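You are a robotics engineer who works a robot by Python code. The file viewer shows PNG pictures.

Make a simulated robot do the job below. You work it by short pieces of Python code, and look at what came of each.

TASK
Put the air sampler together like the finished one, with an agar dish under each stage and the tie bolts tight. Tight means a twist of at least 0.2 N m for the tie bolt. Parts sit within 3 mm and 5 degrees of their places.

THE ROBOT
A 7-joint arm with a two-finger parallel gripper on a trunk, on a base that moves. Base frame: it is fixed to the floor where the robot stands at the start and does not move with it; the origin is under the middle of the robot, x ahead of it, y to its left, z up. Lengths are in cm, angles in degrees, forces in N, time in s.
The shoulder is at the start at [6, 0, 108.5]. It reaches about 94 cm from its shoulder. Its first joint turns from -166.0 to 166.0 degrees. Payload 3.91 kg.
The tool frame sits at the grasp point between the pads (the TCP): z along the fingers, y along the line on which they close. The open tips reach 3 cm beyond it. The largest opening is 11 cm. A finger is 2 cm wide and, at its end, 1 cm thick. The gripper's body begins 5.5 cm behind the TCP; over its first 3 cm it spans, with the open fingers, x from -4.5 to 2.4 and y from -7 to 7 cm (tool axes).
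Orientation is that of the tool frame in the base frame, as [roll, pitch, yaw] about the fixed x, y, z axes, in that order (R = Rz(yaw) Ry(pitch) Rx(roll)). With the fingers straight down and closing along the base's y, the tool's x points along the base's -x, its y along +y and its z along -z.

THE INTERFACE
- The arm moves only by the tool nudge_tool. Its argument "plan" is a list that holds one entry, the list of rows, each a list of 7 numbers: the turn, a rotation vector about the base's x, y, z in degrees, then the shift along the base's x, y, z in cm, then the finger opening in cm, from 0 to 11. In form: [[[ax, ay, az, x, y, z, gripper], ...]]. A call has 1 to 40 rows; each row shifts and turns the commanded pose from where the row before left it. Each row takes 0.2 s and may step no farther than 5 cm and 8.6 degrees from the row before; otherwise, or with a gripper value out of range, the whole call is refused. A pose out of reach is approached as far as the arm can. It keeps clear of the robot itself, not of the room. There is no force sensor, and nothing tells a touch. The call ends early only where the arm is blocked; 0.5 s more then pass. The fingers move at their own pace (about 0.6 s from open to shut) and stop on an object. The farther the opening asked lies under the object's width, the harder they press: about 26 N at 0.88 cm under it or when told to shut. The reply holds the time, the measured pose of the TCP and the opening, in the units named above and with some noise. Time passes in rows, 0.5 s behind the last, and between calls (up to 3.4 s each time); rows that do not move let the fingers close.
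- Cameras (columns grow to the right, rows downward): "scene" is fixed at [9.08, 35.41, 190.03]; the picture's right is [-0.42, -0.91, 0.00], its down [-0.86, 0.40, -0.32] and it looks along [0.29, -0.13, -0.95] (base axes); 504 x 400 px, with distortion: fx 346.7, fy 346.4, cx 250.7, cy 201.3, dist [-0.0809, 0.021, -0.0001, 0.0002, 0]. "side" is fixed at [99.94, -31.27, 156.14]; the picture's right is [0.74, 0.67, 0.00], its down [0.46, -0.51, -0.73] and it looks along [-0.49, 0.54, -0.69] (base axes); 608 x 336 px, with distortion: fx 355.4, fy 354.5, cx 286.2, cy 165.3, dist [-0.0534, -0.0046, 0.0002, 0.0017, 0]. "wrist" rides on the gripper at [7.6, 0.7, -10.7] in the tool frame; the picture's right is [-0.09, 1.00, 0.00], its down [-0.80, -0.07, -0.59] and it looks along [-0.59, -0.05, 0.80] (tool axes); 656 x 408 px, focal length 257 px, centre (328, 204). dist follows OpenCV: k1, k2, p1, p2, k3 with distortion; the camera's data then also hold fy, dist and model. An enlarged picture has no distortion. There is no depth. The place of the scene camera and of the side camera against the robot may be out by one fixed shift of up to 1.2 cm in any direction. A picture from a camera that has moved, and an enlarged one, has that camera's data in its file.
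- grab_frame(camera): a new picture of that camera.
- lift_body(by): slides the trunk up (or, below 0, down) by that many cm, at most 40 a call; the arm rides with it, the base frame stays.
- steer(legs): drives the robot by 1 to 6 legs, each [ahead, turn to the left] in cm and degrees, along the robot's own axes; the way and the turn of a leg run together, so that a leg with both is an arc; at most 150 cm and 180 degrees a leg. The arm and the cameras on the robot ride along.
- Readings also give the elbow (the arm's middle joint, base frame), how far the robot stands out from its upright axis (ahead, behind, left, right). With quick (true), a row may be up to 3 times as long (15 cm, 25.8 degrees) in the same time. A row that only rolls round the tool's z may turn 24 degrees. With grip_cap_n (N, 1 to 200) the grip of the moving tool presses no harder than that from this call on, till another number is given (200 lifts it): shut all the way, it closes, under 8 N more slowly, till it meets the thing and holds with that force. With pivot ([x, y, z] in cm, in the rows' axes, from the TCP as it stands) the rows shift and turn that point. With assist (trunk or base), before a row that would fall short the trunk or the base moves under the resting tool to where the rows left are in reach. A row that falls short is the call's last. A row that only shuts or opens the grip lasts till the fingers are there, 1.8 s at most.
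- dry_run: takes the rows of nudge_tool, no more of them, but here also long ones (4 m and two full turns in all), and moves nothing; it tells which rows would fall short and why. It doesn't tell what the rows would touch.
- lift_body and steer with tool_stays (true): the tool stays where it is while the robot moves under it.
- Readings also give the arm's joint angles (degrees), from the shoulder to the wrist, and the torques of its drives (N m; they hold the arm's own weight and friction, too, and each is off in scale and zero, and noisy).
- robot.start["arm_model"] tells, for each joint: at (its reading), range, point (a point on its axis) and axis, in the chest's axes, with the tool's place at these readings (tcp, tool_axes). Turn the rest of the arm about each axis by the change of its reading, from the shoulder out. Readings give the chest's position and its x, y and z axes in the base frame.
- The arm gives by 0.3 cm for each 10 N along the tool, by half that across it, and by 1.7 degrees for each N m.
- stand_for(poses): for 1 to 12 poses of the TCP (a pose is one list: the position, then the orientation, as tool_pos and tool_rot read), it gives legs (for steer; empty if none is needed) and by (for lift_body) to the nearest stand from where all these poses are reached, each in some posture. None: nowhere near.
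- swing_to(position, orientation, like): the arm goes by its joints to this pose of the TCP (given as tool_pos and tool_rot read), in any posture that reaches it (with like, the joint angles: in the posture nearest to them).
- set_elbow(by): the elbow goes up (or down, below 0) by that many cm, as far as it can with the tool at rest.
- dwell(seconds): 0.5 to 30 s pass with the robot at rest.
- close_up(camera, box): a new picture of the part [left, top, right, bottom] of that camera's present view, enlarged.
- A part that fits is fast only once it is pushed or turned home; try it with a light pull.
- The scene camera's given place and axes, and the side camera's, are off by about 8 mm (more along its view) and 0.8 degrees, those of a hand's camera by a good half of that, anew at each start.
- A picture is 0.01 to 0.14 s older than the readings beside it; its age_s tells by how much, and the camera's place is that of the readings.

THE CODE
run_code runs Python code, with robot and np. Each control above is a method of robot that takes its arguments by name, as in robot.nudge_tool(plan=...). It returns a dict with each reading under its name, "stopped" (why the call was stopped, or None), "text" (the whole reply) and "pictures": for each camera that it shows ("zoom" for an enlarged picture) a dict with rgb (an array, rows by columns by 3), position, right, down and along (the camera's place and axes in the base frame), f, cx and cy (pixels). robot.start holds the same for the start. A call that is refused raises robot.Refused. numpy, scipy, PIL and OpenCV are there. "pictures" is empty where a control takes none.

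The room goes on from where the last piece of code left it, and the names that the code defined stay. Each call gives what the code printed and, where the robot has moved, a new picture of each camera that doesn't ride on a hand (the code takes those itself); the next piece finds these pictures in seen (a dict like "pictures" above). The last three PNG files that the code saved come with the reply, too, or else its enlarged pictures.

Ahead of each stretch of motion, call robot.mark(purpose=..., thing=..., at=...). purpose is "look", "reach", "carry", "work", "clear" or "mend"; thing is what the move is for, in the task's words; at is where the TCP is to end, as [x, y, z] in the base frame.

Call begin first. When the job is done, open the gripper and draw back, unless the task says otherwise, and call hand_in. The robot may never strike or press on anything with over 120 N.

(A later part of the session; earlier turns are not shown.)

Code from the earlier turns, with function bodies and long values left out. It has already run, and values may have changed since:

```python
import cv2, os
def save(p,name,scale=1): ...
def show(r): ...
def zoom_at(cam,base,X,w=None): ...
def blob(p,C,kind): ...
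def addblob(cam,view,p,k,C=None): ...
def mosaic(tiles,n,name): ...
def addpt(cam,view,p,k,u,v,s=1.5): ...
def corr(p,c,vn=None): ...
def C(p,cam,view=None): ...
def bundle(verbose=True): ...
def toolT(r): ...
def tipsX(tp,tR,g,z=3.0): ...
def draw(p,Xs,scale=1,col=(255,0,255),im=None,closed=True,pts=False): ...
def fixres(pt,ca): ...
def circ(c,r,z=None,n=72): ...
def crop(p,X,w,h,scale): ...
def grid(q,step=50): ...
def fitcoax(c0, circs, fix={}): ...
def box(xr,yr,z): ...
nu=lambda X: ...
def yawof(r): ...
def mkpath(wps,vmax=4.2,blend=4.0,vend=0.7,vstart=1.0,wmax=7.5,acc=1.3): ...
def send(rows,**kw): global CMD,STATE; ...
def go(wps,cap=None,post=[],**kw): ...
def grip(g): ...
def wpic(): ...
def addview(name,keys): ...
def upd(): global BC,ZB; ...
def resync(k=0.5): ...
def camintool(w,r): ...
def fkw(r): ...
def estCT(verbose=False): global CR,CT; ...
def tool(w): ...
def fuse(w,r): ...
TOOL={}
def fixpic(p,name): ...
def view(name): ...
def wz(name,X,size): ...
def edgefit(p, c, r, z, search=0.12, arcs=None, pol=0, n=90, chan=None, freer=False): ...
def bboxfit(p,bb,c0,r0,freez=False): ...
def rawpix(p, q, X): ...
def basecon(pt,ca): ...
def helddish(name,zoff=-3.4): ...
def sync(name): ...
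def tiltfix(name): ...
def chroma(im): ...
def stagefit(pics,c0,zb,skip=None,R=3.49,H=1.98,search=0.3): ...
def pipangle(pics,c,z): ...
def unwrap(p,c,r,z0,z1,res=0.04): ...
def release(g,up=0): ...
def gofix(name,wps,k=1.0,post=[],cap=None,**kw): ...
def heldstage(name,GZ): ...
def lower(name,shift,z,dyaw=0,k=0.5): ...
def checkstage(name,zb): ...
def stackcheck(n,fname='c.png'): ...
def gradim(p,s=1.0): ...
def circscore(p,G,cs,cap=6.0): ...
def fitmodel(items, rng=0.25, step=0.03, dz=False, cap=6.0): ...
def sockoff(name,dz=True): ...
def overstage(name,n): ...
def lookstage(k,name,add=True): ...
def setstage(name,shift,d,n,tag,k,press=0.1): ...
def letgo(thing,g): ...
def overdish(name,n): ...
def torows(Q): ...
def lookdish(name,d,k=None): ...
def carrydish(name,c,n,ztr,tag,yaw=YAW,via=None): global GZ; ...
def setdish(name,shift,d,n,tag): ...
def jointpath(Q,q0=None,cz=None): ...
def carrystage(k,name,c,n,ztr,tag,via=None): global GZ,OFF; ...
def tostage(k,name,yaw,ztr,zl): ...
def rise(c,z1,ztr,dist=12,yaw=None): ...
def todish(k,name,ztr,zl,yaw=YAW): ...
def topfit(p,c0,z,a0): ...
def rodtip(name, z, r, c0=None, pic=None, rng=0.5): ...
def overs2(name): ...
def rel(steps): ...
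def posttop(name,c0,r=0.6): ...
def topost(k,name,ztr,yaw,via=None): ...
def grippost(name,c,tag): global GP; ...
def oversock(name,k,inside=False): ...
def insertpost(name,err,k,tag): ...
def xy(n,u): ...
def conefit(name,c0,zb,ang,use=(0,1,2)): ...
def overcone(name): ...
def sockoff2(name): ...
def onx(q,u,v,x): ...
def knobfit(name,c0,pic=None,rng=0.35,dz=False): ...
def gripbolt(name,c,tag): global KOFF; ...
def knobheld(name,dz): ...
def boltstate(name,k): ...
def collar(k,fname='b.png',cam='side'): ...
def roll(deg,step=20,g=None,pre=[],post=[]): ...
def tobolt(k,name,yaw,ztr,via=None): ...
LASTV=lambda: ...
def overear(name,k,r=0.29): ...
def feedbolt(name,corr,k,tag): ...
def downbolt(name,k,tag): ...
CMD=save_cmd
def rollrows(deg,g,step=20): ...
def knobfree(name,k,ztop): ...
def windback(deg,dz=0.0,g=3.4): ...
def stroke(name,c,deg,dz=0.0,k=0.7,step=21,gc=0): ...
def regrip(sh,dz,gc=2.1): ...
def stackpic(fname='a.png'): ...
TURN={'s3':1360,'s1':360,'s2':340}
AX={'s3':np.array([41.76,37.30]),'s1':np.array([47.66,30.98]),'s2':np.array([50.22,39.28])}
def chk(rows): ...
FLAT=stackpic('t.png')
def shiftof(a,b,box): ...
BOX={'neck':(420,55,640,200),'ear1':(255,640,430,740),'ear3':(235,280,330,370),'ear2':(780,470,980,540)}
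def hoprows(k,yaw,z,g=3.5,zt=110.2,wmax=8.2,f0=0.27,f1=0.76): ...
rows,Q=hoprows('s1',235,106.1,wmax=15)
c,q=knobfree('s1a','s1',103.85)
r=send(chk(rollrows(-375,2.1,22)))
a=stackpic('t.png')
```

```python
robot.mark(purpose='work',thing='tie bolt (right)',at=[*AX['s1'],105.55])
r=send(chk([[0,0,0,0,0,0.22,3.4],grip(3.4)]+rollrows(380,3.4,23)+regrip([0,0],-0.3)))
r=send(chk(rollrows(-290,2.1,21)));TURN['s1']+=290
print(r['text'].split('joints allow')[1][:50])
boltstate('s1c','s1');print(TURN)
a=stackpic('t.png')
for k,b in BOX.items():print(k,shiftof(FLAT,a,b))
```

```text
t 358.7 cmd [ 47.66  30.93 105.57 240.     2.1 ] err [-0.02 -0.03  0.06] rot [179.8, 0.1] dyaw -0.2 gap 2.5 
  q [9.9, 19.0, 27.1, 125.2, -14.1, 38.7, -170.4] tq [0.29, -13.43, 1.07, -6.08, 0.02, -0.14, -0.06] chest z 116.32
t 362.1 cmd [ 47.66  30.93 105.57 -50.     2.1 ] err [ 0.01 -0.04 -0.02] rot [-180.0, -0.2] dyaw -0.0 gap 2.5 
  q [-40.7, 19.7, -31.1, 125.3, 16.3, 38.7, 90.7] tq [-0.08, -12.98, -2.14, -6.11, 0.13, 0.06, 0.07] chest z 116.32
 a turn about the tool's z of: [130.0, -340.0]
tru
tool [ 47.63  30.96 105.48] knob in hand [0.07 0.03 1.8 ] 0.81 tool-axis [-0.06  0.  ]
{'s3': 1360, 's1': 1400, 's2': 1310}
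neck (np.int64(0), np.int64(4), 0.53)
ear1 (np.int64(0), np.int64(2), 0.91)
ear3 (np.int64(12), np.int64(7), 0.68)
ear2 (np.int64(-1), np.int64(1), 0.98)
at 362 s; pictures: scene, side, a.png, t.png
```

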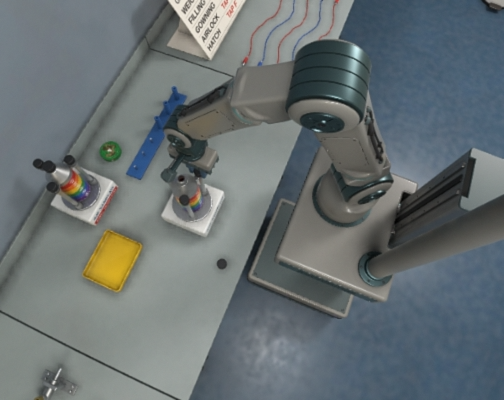

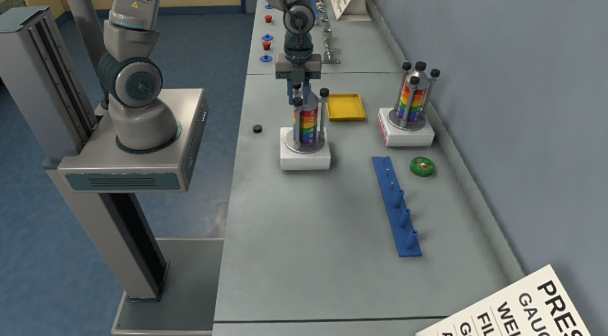

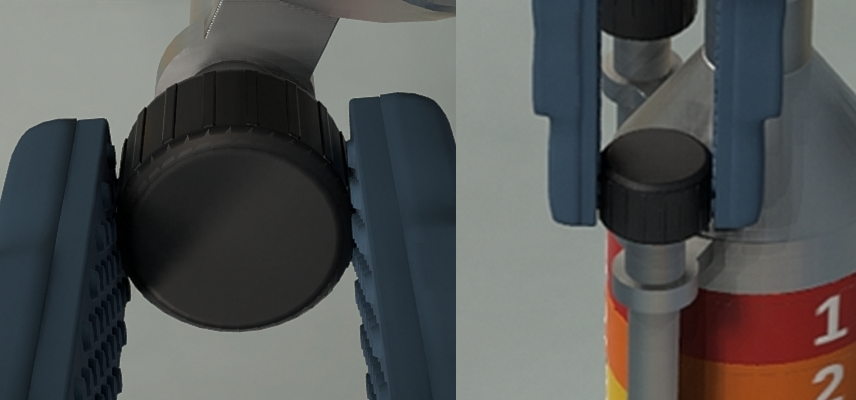

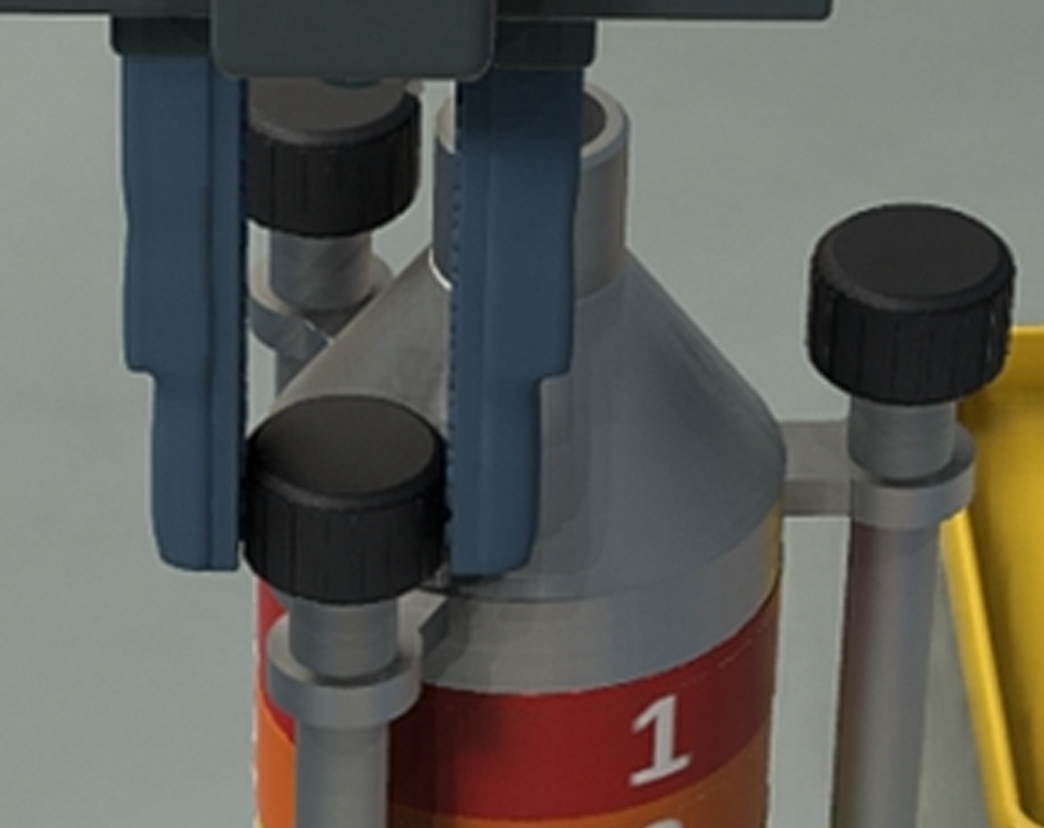

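```python
def ridge(name):
    view(name);tp,tR=TOOL[name]
    q=C(wz(name,tp+tR@[0,0,1.8]-[0,0,0.7],4.5),'wrist',name)
    return np.asarray(q['rgb']).astype(np.uint8)[30:230,180:480]
R0=ridge('r0')
r=roll(-60,step=15);TURN['s1']+=60
R1=ridge('r1')
save(cv2.resize(np.vstack([R0,R1]),None,fx=2,fy=2),'a.png')
a=stackpic('t.png')
for k,b in BOX.items():print(k,shiftof(FLAT,a,b))
```

```text
t 363.4 cmd [  47.66   30.93  105.57 -110.      2.1 ] err [ 0.   -0.03 -0.03] rot [-179.8, 0.1] dyaw -0.2 gap 2.5 
  q [-53.6, 23.8, -46.9, 125.3, 26.7, 41.2, 141.2] tq [-0.15, -13.67, -3.86, -8.19, 0.31, -0.35, 0.07] chest z 116.38
neck (np.int64(-25), np.int64(-25), 0.35)
ear1 (np.int64(0), np.int64(4), 0.94)
ear3 (np.int64(-22), np.int64(-23), 0.66)
ear2 (np.int64(-1), np.int64(2), 0.97)
at 363 s; pictures: scene, side, a.png, t.png
```

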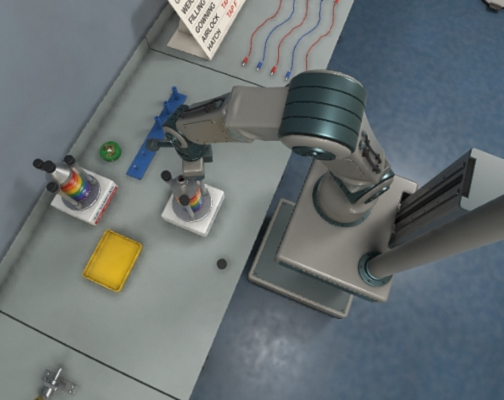

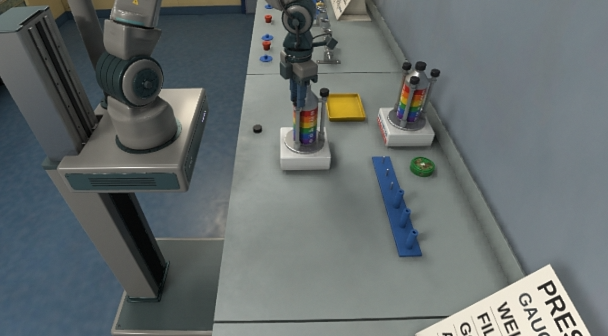

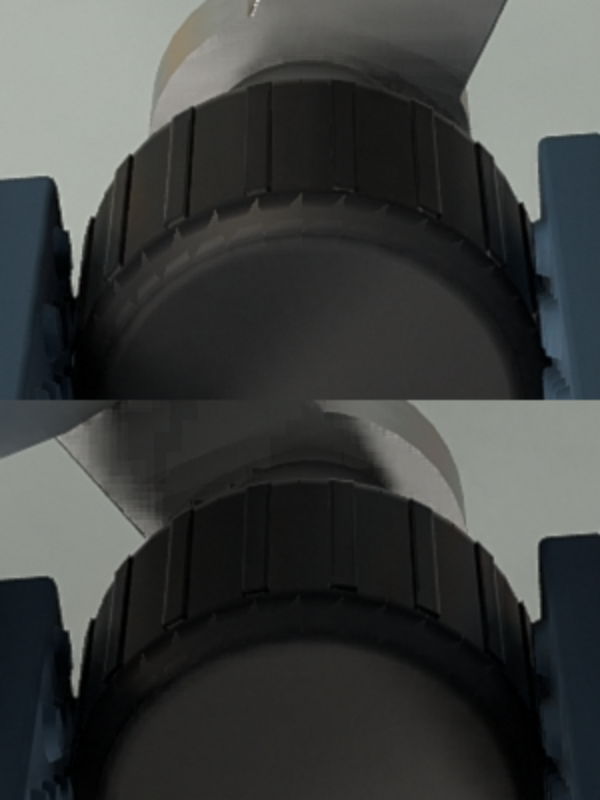

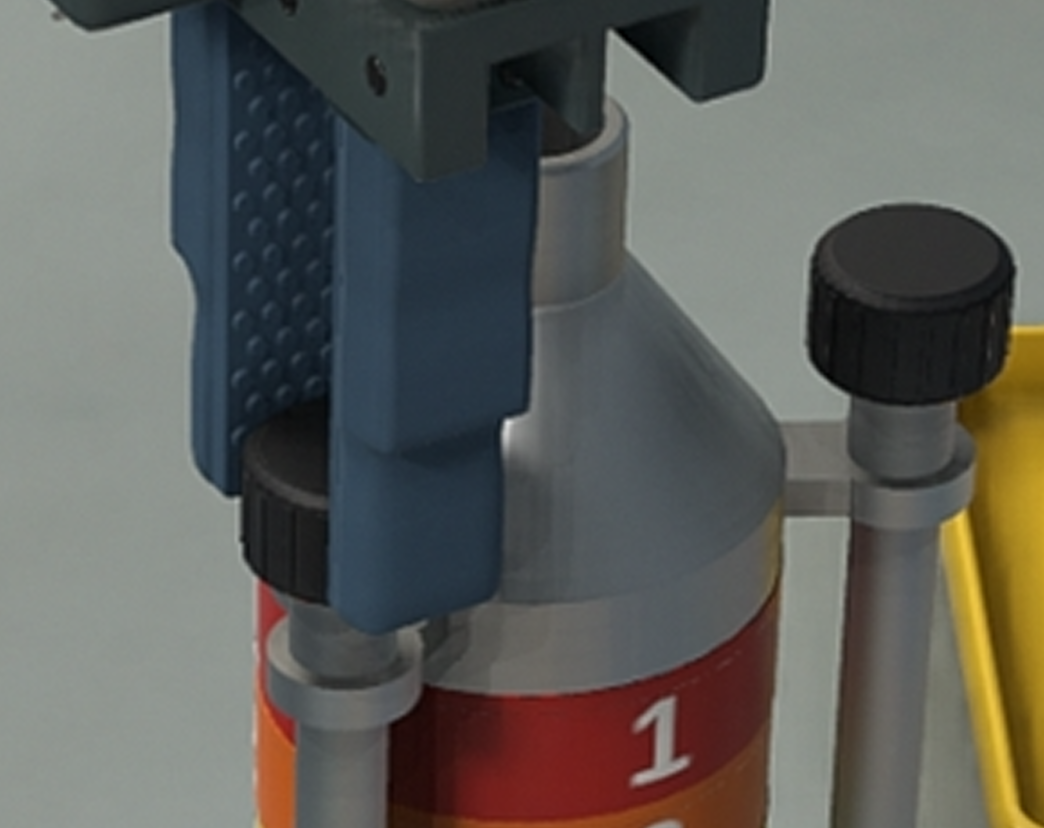

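```python
r=roll(-50,step=15);TURN['s1']+=50
print(r['text'].split('joints allow')[1][:50])
R2=ridge('r2')
save(cv2.resize(np.vstack([R1,R2]),None,fx=2,fy=2),'a.png')
a=stackpic('t.png')
for k,b in BOX.items():print(k,shiftof(FLAT,a,b))
print(TURN)
```

```text
t 364.7 cmd [  47.66   30.93  105.57 -160.      2.1 ] err [ 0.01 -0.01  0.05] rot [-180.0, -0.1] dyaw -0.1 gap 2.48 
  q [-69.9, 37.3, -70.6, 125.3, 47.0, 51.4, 172.4] tq [-0.25, -12.44, -6.04, -5.25, 0.23, -0.05, 0.13] chest z 116.33
 a turn about the tool's z of: [20.0, -360.0]
trun
neck (np.int64(1), np.int64(4), 0.46)
ear1 (np.int64(1), np.int64(6), 0.93)
ear3 (np.int64(22), np.int64(-25), 0.36)
ear2 (np.int64(0), np.int64(2), 0.98)
{'s3': 1360, 's1': 1510, 's2': 1310}
at 365 s; pictures: scene, side, a.png, t.png
```

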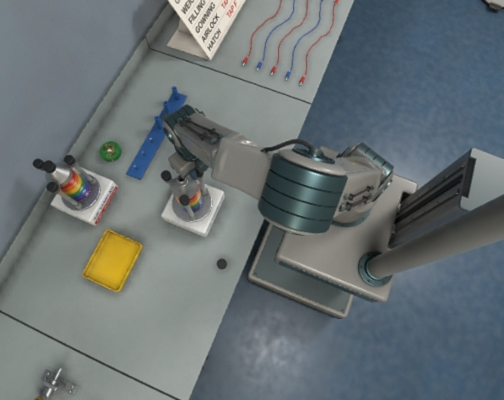

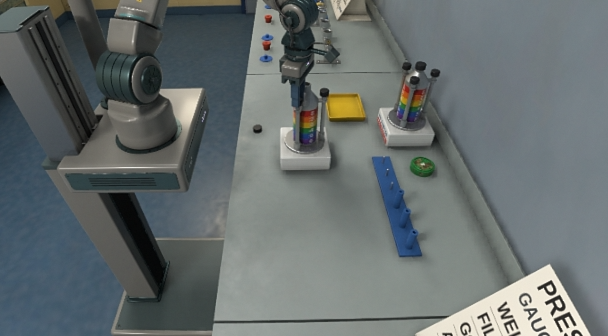

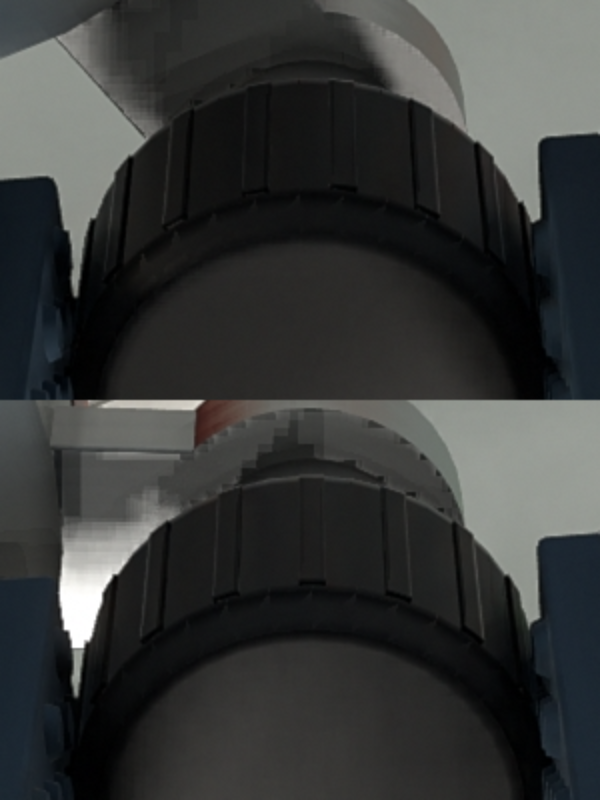

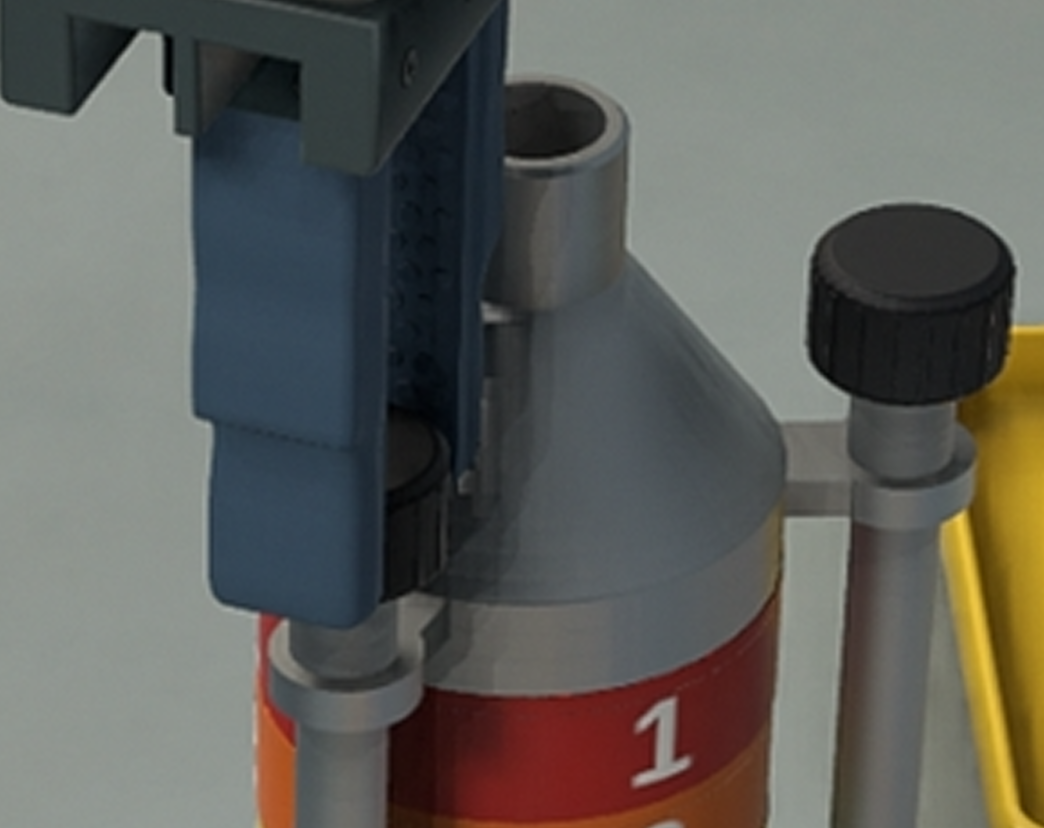

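```python
r=roll(-16,step=8,g=0,pre=[grip(0)])
print(r['text'].split('joints allow')[1][:50])
R3=ridge('r3')
save(cv2.resize(np.vstack([R2,R3]),None,fx=2,fy=2),'a.png')
rr=robot.grab_frame(camera='wrist');print([k for k in rr]); print(rr['text'])
```

```text
t 366.1 cmd [  47.66   30.93  105.57 -176.      0.  ] err [ 0.01 -0.03  0.07] rot [-179.8, 0.0] dyaw 0.1 gap 2.42 
  q [-75.4, 60.9, -89.2, 125.3, 66.1, 73.1, 172.2] tq [-0.45, -15.27, -8.98, -4.63, 0.37, 0.13, 0.09] chest z 116.29
 a turn about the tool's z of: [0.0, -360.0]
trunk
['stopped', 'text', 'taken', 'pictures']
taken
at 366 s; pictures: scene, side, a.png
```

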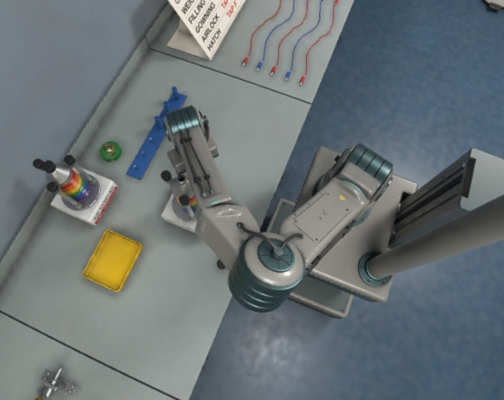

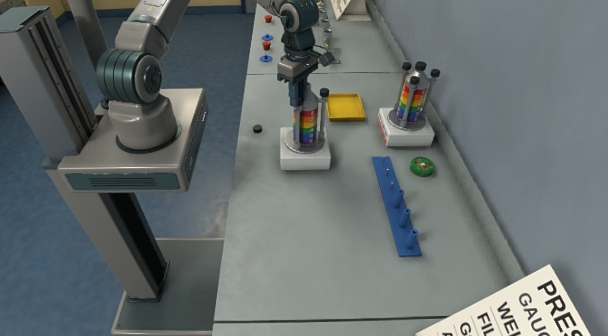

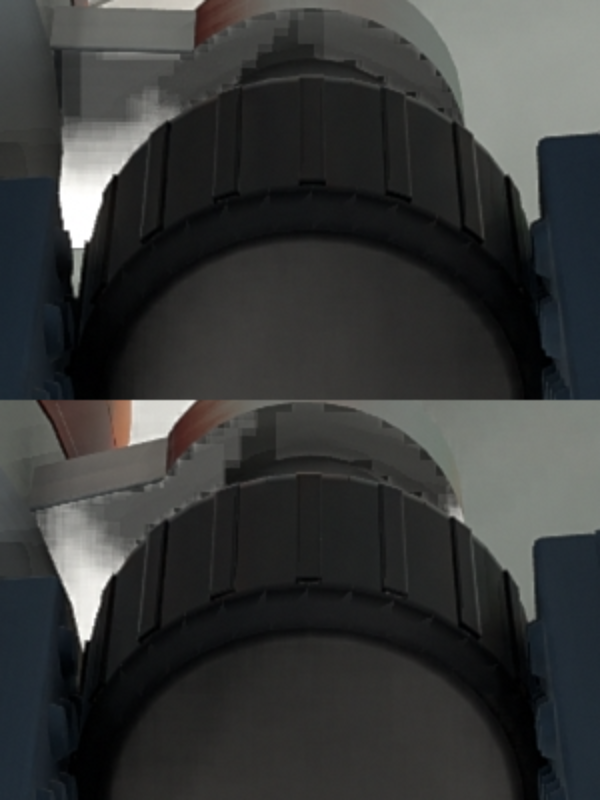

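```python
TURN['s1']+=16-8
robot.mark(purpose='work',thing='tie bolt (right)',at=[*AX['s1'],105.5])
r=send(chk([[0,0,0,0,0,0.22,3.4],grip(3.4)]+rollrows(230,3.4,21)+regrip([0,0],-0.3,0)))
R0=ridge('r0')
r=roll(-56,step=14,g=0);TURN['s1']+=56
R1=ridge('r1')
save(cv2.resize(np.vstack([R0,R1]),None,fx=2,fy=2),'a.png')
a=stackpic('t.png')
for k,b in BOX.items():print(k,shiftof(FLAT,a,b))
print(TURN,TOOL['r1'][0])
```

```text
t 370.2 cmd [ 47.66  30.93 105.49  54.     0.  ] err [ 0.03  0.17 -0.11] rot [179.9, 0.0] dyaw -0.1 gap 2.42 
  q [-54.4, 24.2, -48.0, 125.2, 27.6, 41.5, -23.8] tq [-0.35, -12.66, -3.38, -5.96, -0.02, 0.07, 0.06] chest z 116.31
t 371.6 cmd [ 47.66  30.93 105.49  -2.     0.  ] err [ 0.04  0.14 -0.12] rot [179.8, 0.0] dyaw -0.0 gap 2.42 
  q [-63.9, 30.1, -60.9, 125.4, 38.1, 45.6, 22.4] tq [-0.29, -12.54, -4.56, -5.81, 0.25, 0.26, 0.15] chest z 116.3
neck (np.int64(1), np.int64(6), 0.31)
ear1 (np.int64(3), np.int64(8), 0.92)
ear3 (np.int64(-2), np.int64(-25), 0.77)
ear2 (np.int64(0), np.int64(2), 0.97)
{'s3': 1360, 's1': 1574, 's2': 1310} [ 47.68  31.01 105.42]
at 372 s; pictures: scene, side, a.png, t.png
```

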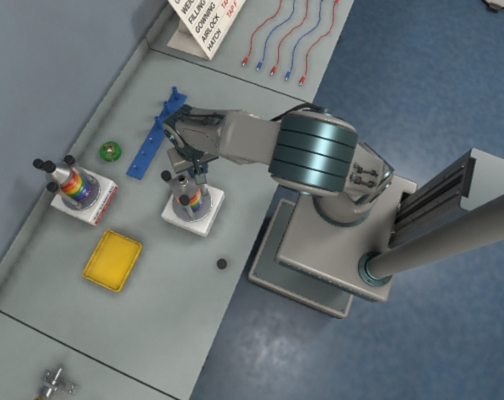

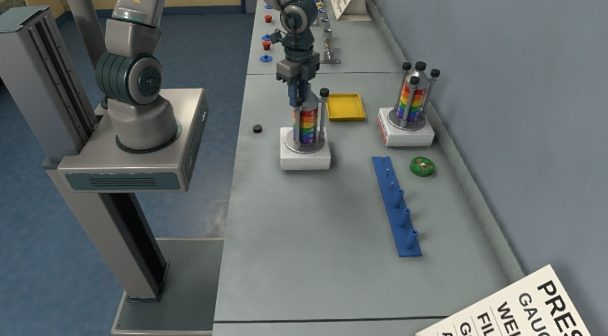

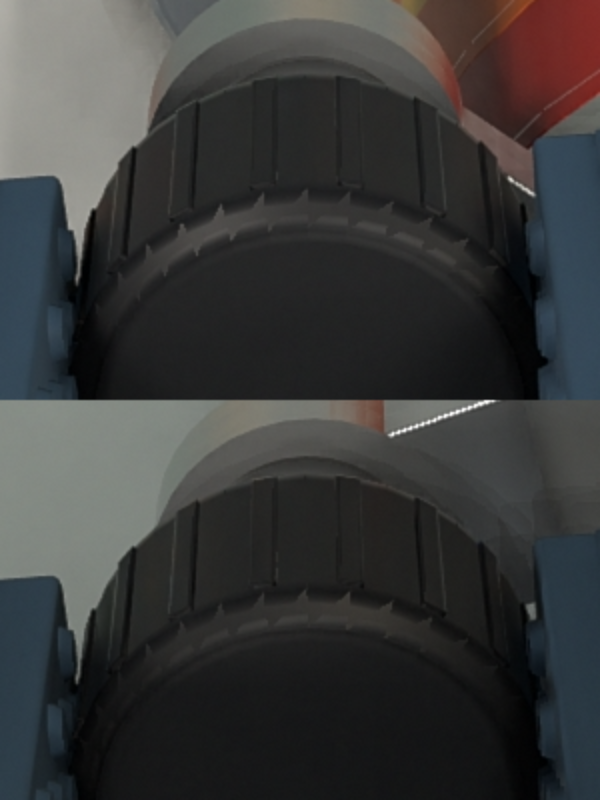

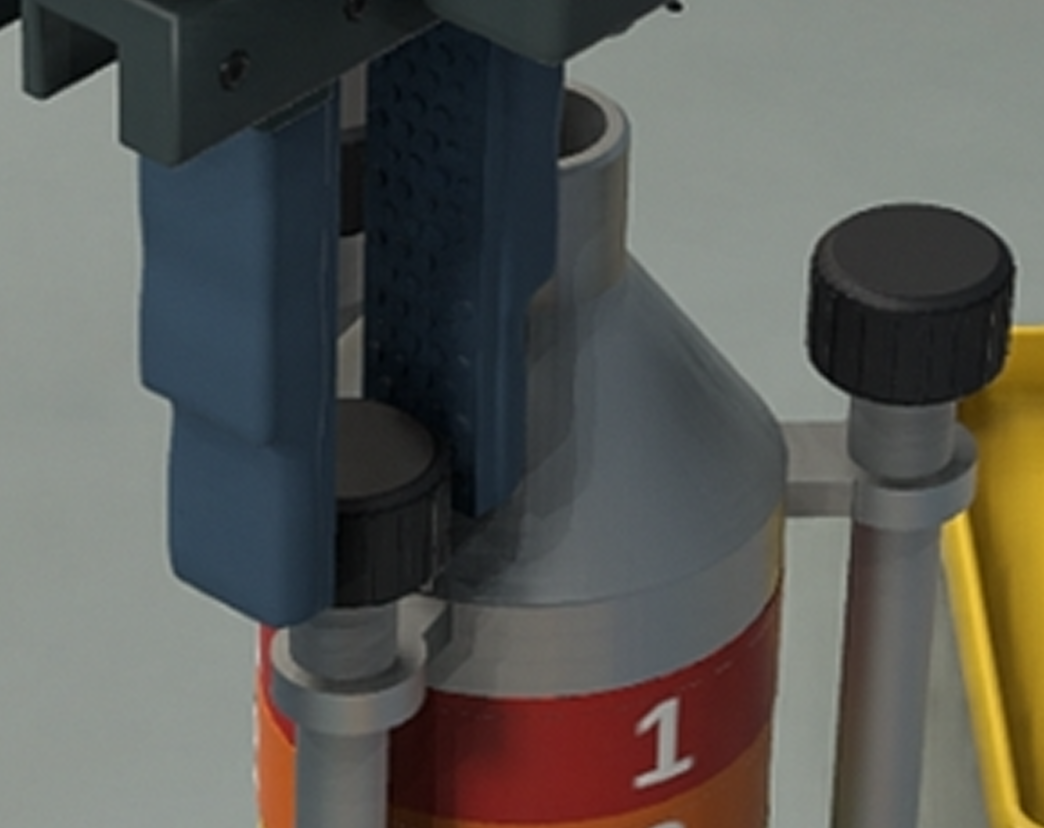

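```python
r=roll(-56,step=14,g=0);TURN['s1']+=56
R2=ridge('r2')
save(cv2.resize(np.vstack([R1,R2]),None,fx=2,fy=2),'a.png')
a=stackpic('t.png')
for k,b in BOX.items():print(k,shiftof(FLAT,a,b))
print(TURN,TOOL['r2'][0])
```

```text
t 372.9 cmd [ 47.66  30.93 105.49 -58.     0.  ] err [ 0.02  0.12 -0.13] rot [179.9, -0.3] dyaw 0.1 gap 2.42 
  q [-71.0, 39.8, -73.1, 125.5, 50.1, 53.4, 67.5] tq [-0.16, -12.77, -6.43, -5.86, 0.25, 0.12, 0.16] chest z 116.32
neck (np.int64(0), np.int64(9), 0.49)
ear1 (np.int64(3), np.int64(10), 0.92)
ear3 (np.int64(25), np.int64(-25), 0.57)
ear2 (np.int64(1), np.int64(3), 0.98)
{'s3': 1360, 's1': 1630, 's2': 1310} [ 47.65  31.   105.4 ]
at 373 s; pictures: scene, side, a.png, t.png
```

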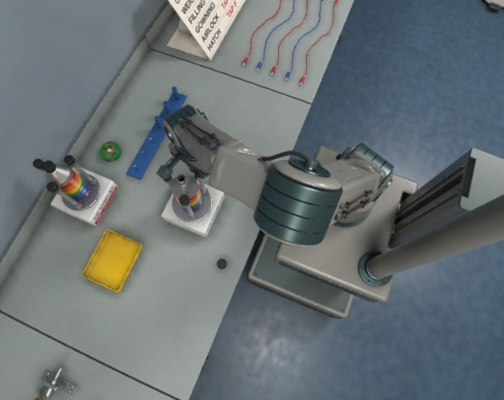

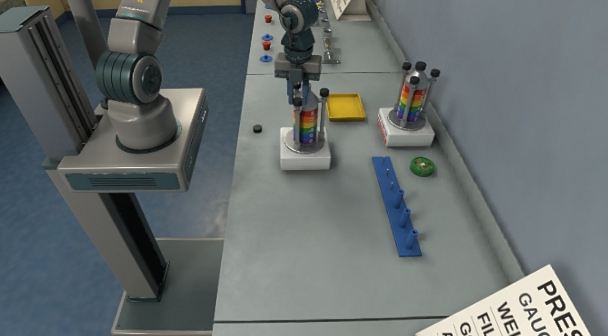

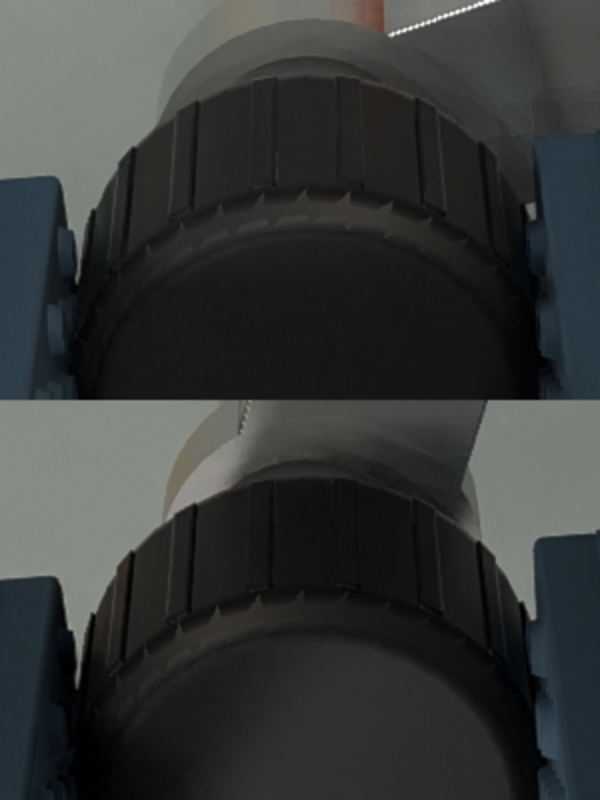

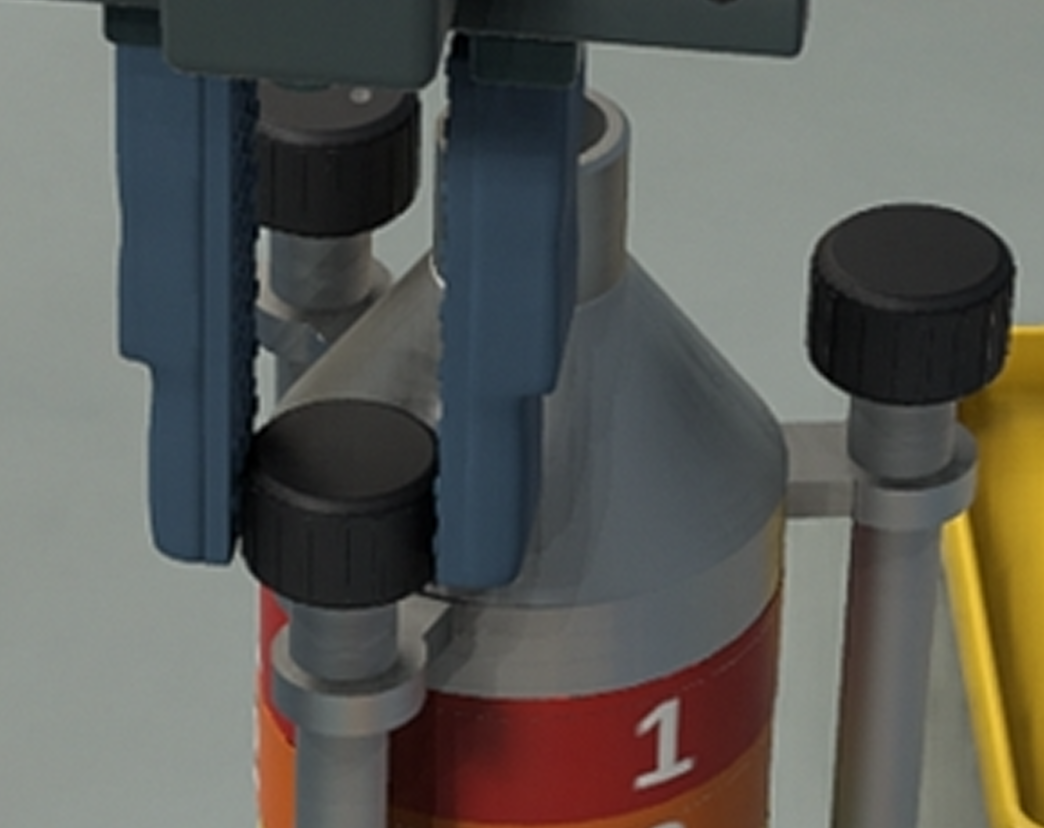

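```python
r=send(chk(rollrows(-79,0,16)));TURN['s1']+=79
R3=ridge('r3')
save(cv2.resize(np.vstack([R2,R3]),None,fx=2,fy=2),'a.png')
a=stackpic('t.png')
for k,b in BOX.items():print(k,shiftof(FLAT,a,b))
print(TURN,TOOL['r3'][0]);print(r['text'].split('joints allow')[1][:50])
```

```text
t 374.6 cmd [  47.66   30.93  105.49 -137.      0.  ] err [ 0.04  0.19 -0.11] rot [-180.0, -0.4] dyaw 0.1 gap 2.42 
  q [-75.2, 54.5, -84.9, 125.5, 62.3, 66.3, 136.4] tq [0.01, -14.13, -7.86, -3.22, -0.15, 0.43, 0.2] chest z 116.32
neck (np.int64(3), np.int64(5), 0.31)
ear1 (np.int64(2), np.int64(11), 0.92)
ear3 (np.int64(-4), np.int64(0), 0.85)
ear2 (np.int64(0), np.int64(4), 0.96)
{'s3': 1360, 's1': 1709, 's2': 1310} [ 47.73  31.08 105.42]
 a turn about the tool's z of: [40.0, -360.0]
trun
at 375 s; pictures: scene, side, a.png, t.png
```

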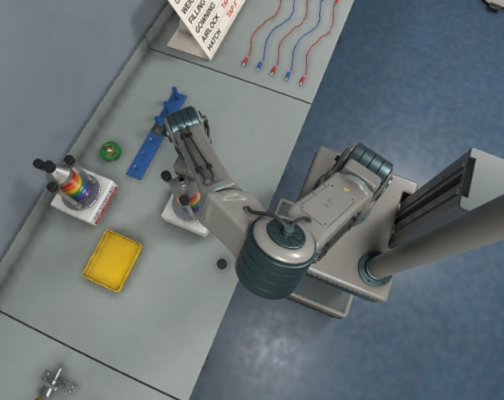

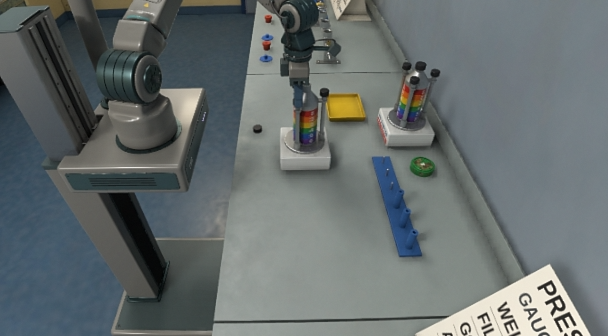

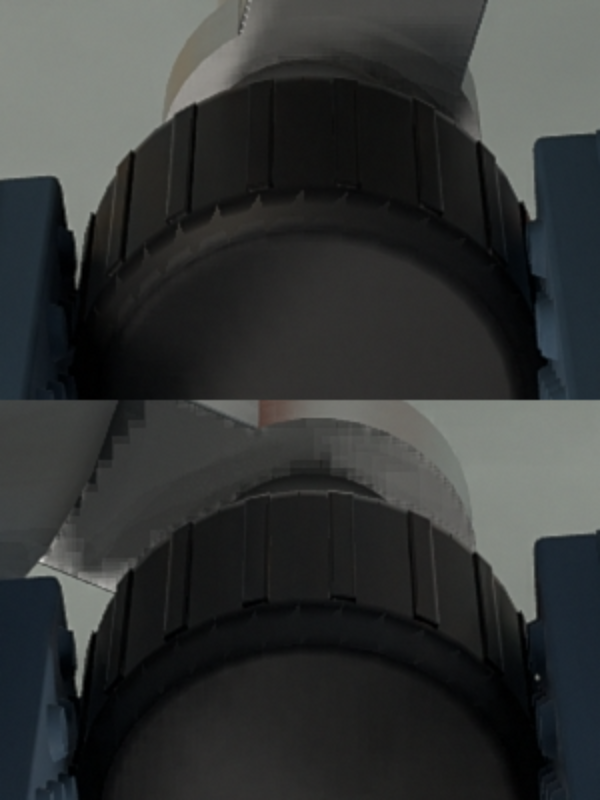

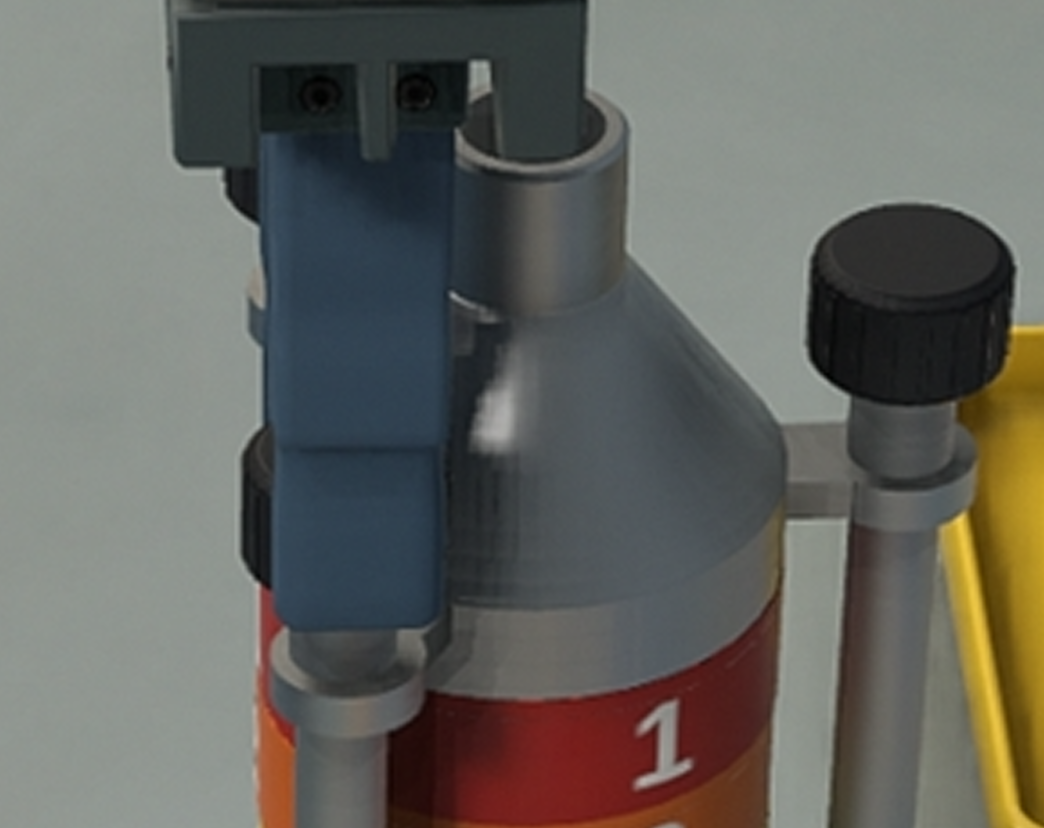

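```python
def hoprows(k,yaw,z,g=3.5,zt=110.2,wmax=15,f0=0.25,f1=0.78):
    y0=CMD[3];d=yaw-y0;p=AX[k]
    wps=[[CMD[0],CMD[1],zt,y0+f0*d,g],[p[0],p[1],zt,y0+f1*d,g],[p[0],p[1],z,yaw,g]]
    Q=mkpath(wps,vmax=2.6,blend=2.0,vend=0.8,vstart=1.0,wmax=wmax)
    Q[1:,4]=g;Q[1:3,4]=3.0
    return [grip(3.0)]+torows(Q),Q
AX['s1']=np.array([47.65,30.94])
rows,Q=hoprows('s2',235,105.85)
print(len(rows));chk(rows)
robot.mark(purpose='reach',thing='tie bolt (far)',at=[*AX['s2'],105.85])
r=send(rows,quick=True);print(r['text'].split('joints allow')[1][:50])
c,q=knobfree('s2d','s2',103.58)
print(TOOL['s2d'][0])
save(draw(q,[circ(c[:2],1.3,103.48),circ(c[:2],1.3,102.16)]),'a.png')
a=stackpic('t.png')
for k,b in BOX.items():print(k,shiftof(FLAT,a,b))
```

```text
29
t 381.1 cmd [ 50.23  39.25 105.85 235.     3.5 ] err [-0.04  0.09  0.06] rot [179.9, 0.1] dyaw 0.4 gap 3.45 
  q [-12.6, 26.7, 5.1, 108.9, -3.4, 44.7, -173.2] tq [0.24, -18.07, -0.93, -6.43, -0.13, -0.05, 0.07] chest z 116.29
 a turn about the tool's z of: [360.0, -50.0]
trun
knob [ 50.19  39.19 103.58] 0.82 in tool [-0.13  0.03  2.26]
[ 50.24  39.32 105.84]
neck (np.int64(0), np.int64(9), 0.98)
ear1 (np.int64(2), np.int64(11), 0.92)
ear3 (np.int64(0), np.int64(4), 0.98)
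ear2 (np.int64(0), np.int64(4), 0.95)
at 381 s; pictures: scene, side, a.png, t.png
```

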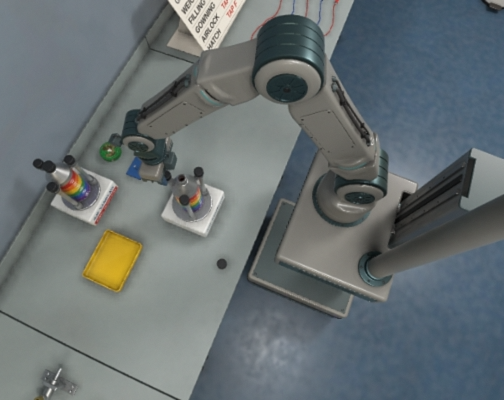

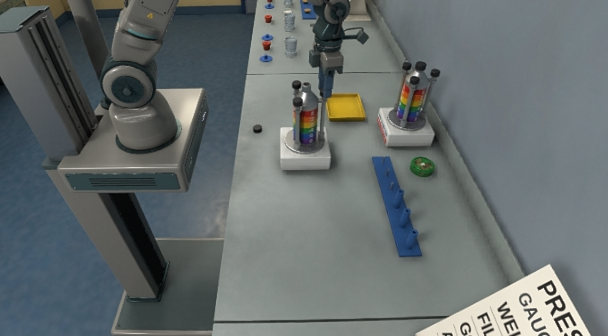

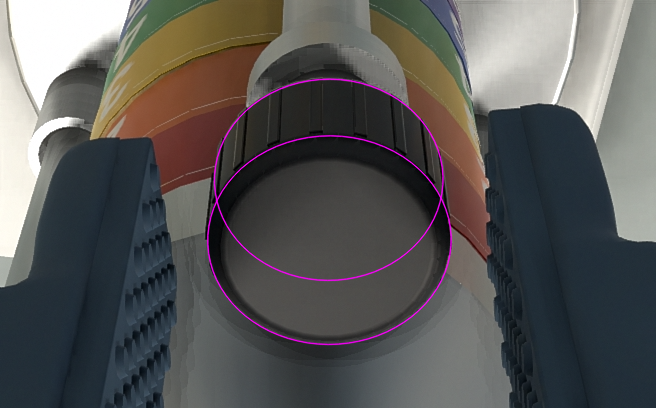

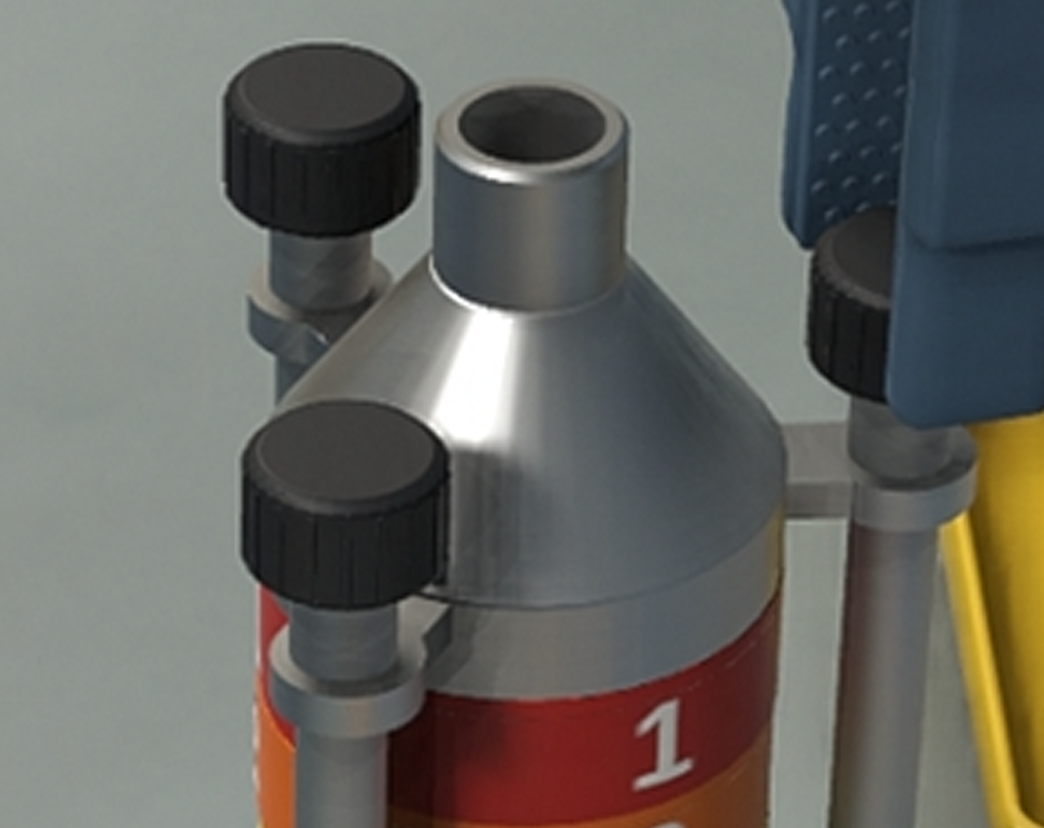

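```python
robot.mark(purpose='work',thing='tie bolt (far)',at=[*AX['s2'],105.55])
r=send(chk(regrip([0.0,-0.04],-0.27,0)+rollrows(-236,0,20)));TURN['s2']+=236
R0=ridge('r0')
a=stackpic('t.png')
for k,b in BOX.items():print(k,shiftof(FLAT,a,b))
print(TURN,TOOL['r0'][0])
save(cv2.resize(np.vstack([np.asarray(q['rgb']).astype(np.uint8)[30:230,180:480],R0]),None,fx=2,fy=2),'a.png')
```

```text
t 386.2 cmd [ 50.23  39.21 105.58  -1.     0.  ] err [-0.03  0.04 -0.04] rot [179.9, 0.0] dyaw -0.1 gap 2.46 
  q [-49.1, 33.2, -42.1, 109.2, 29.3, 48.7, 35.3] tq [-0.03, -18.16, -4.24, -7.53, 0.2, -0.02, 0.05] chest z 116.32
neck (np.int64(5), np.int64(11), 0.97)
ear1 (np.int64(3), np.int64(11), 0.92)
ear3 (np.int64(3), np.int64(4), 0.98)
ear2 (np.int64(1), np.int64(9), 0.93)
{'s3': 1360, 's1': 1709, 's2': 1546} [ 50.18  39.3  105.52]
at 386 s; pictures: scene, side, t.png, a.png
```

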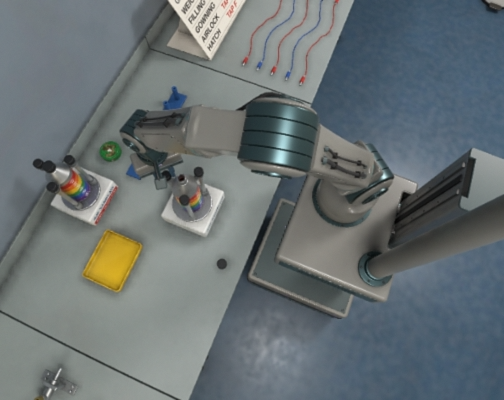

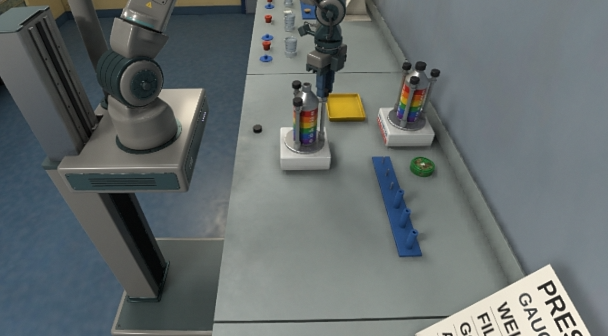

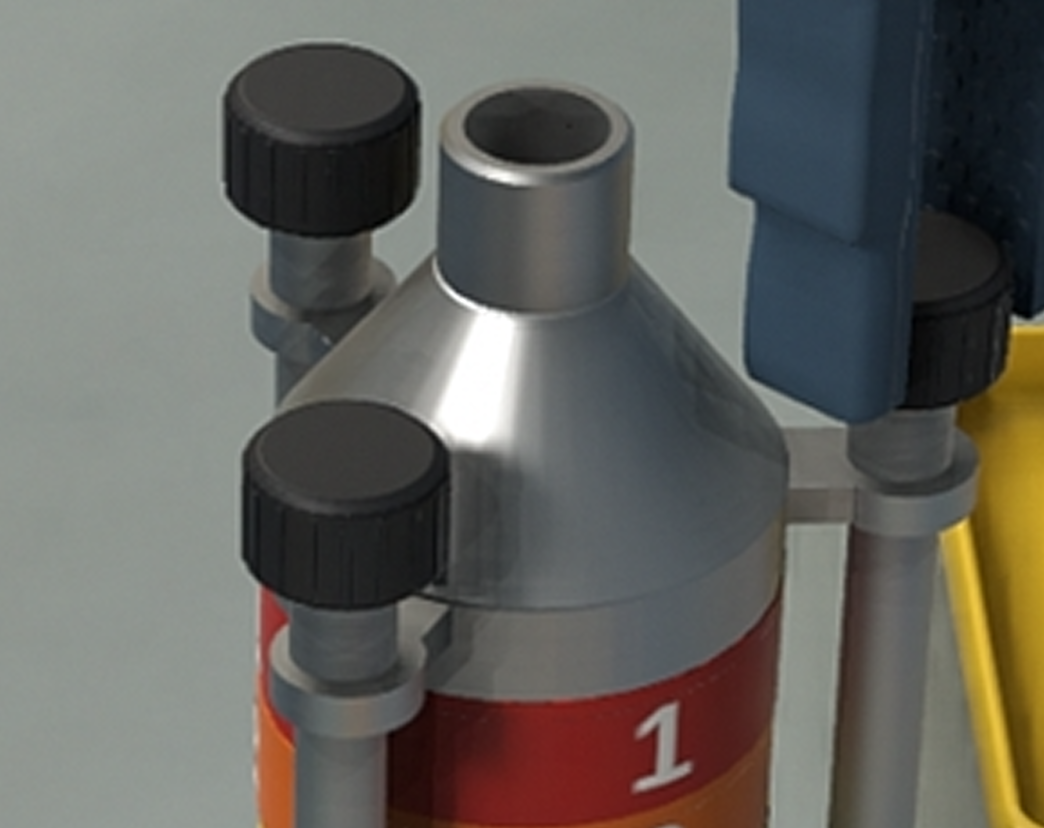

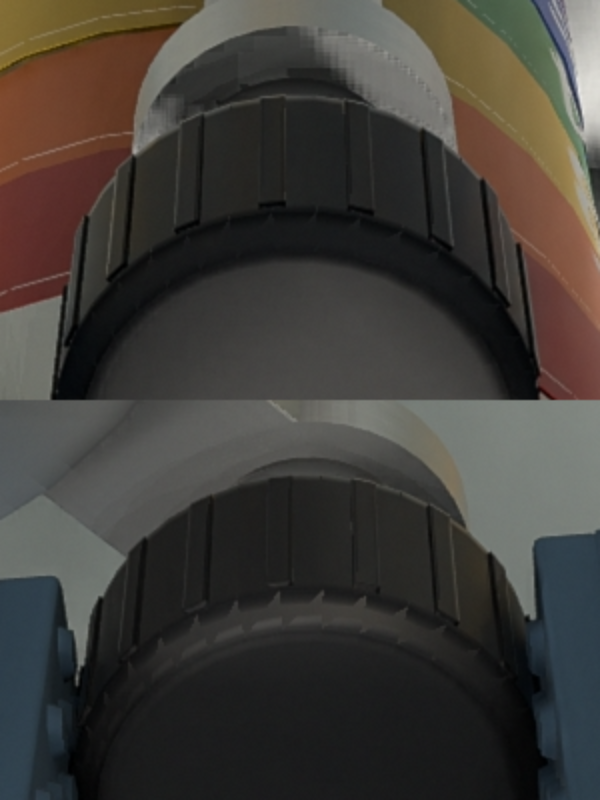

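```python
r=send(chk(rollrows(-146,0,19)));TURN['s2']+=146
R1=ridge('r1')
a=stackpic('t.png')
for k,b in BOX.items():print(k,shiftof(FLAT,a,b))
print(TURN,TOOL['r1'][0]);print(r['text'].split('joints allow')[1][:50])
save(cv2.resize(np.vstack([R0,R1]),None,fx=2,fy=2),'a.png')
```

```text
t 388.8 cmd [  50.23   39.21  105.58 -147.      0.  ] err [0.07 0.14 0.22] rot [-179.9, 0.0] dyaw 0.1 gap 2.47 
  q [-66.5, 51.6, -72.8, 109.1, 55.9, 65.0, 160.5] tq [1.62, -15.51, -7.72, -4.07, -0.17, -0.33, 0.09] chest z 116.37
neck (np.int64(6), np.int64(11), 0.98)
ear1 (np.int64(2), np.int64(11), 0.93)
ear3 (np.int64(3), np.int64(3), 0.98)
ear2 (np.int64(1), np.int64(10), 0.94)
{'s3': 1360, 's1': 1709, 's2': 1692} [ 50.27  39.36 105.78]
 a turn about the tool's z of: [20.0, -360.0]
trun
at 389 s; pictures: scene, side, t.png, a.png
```

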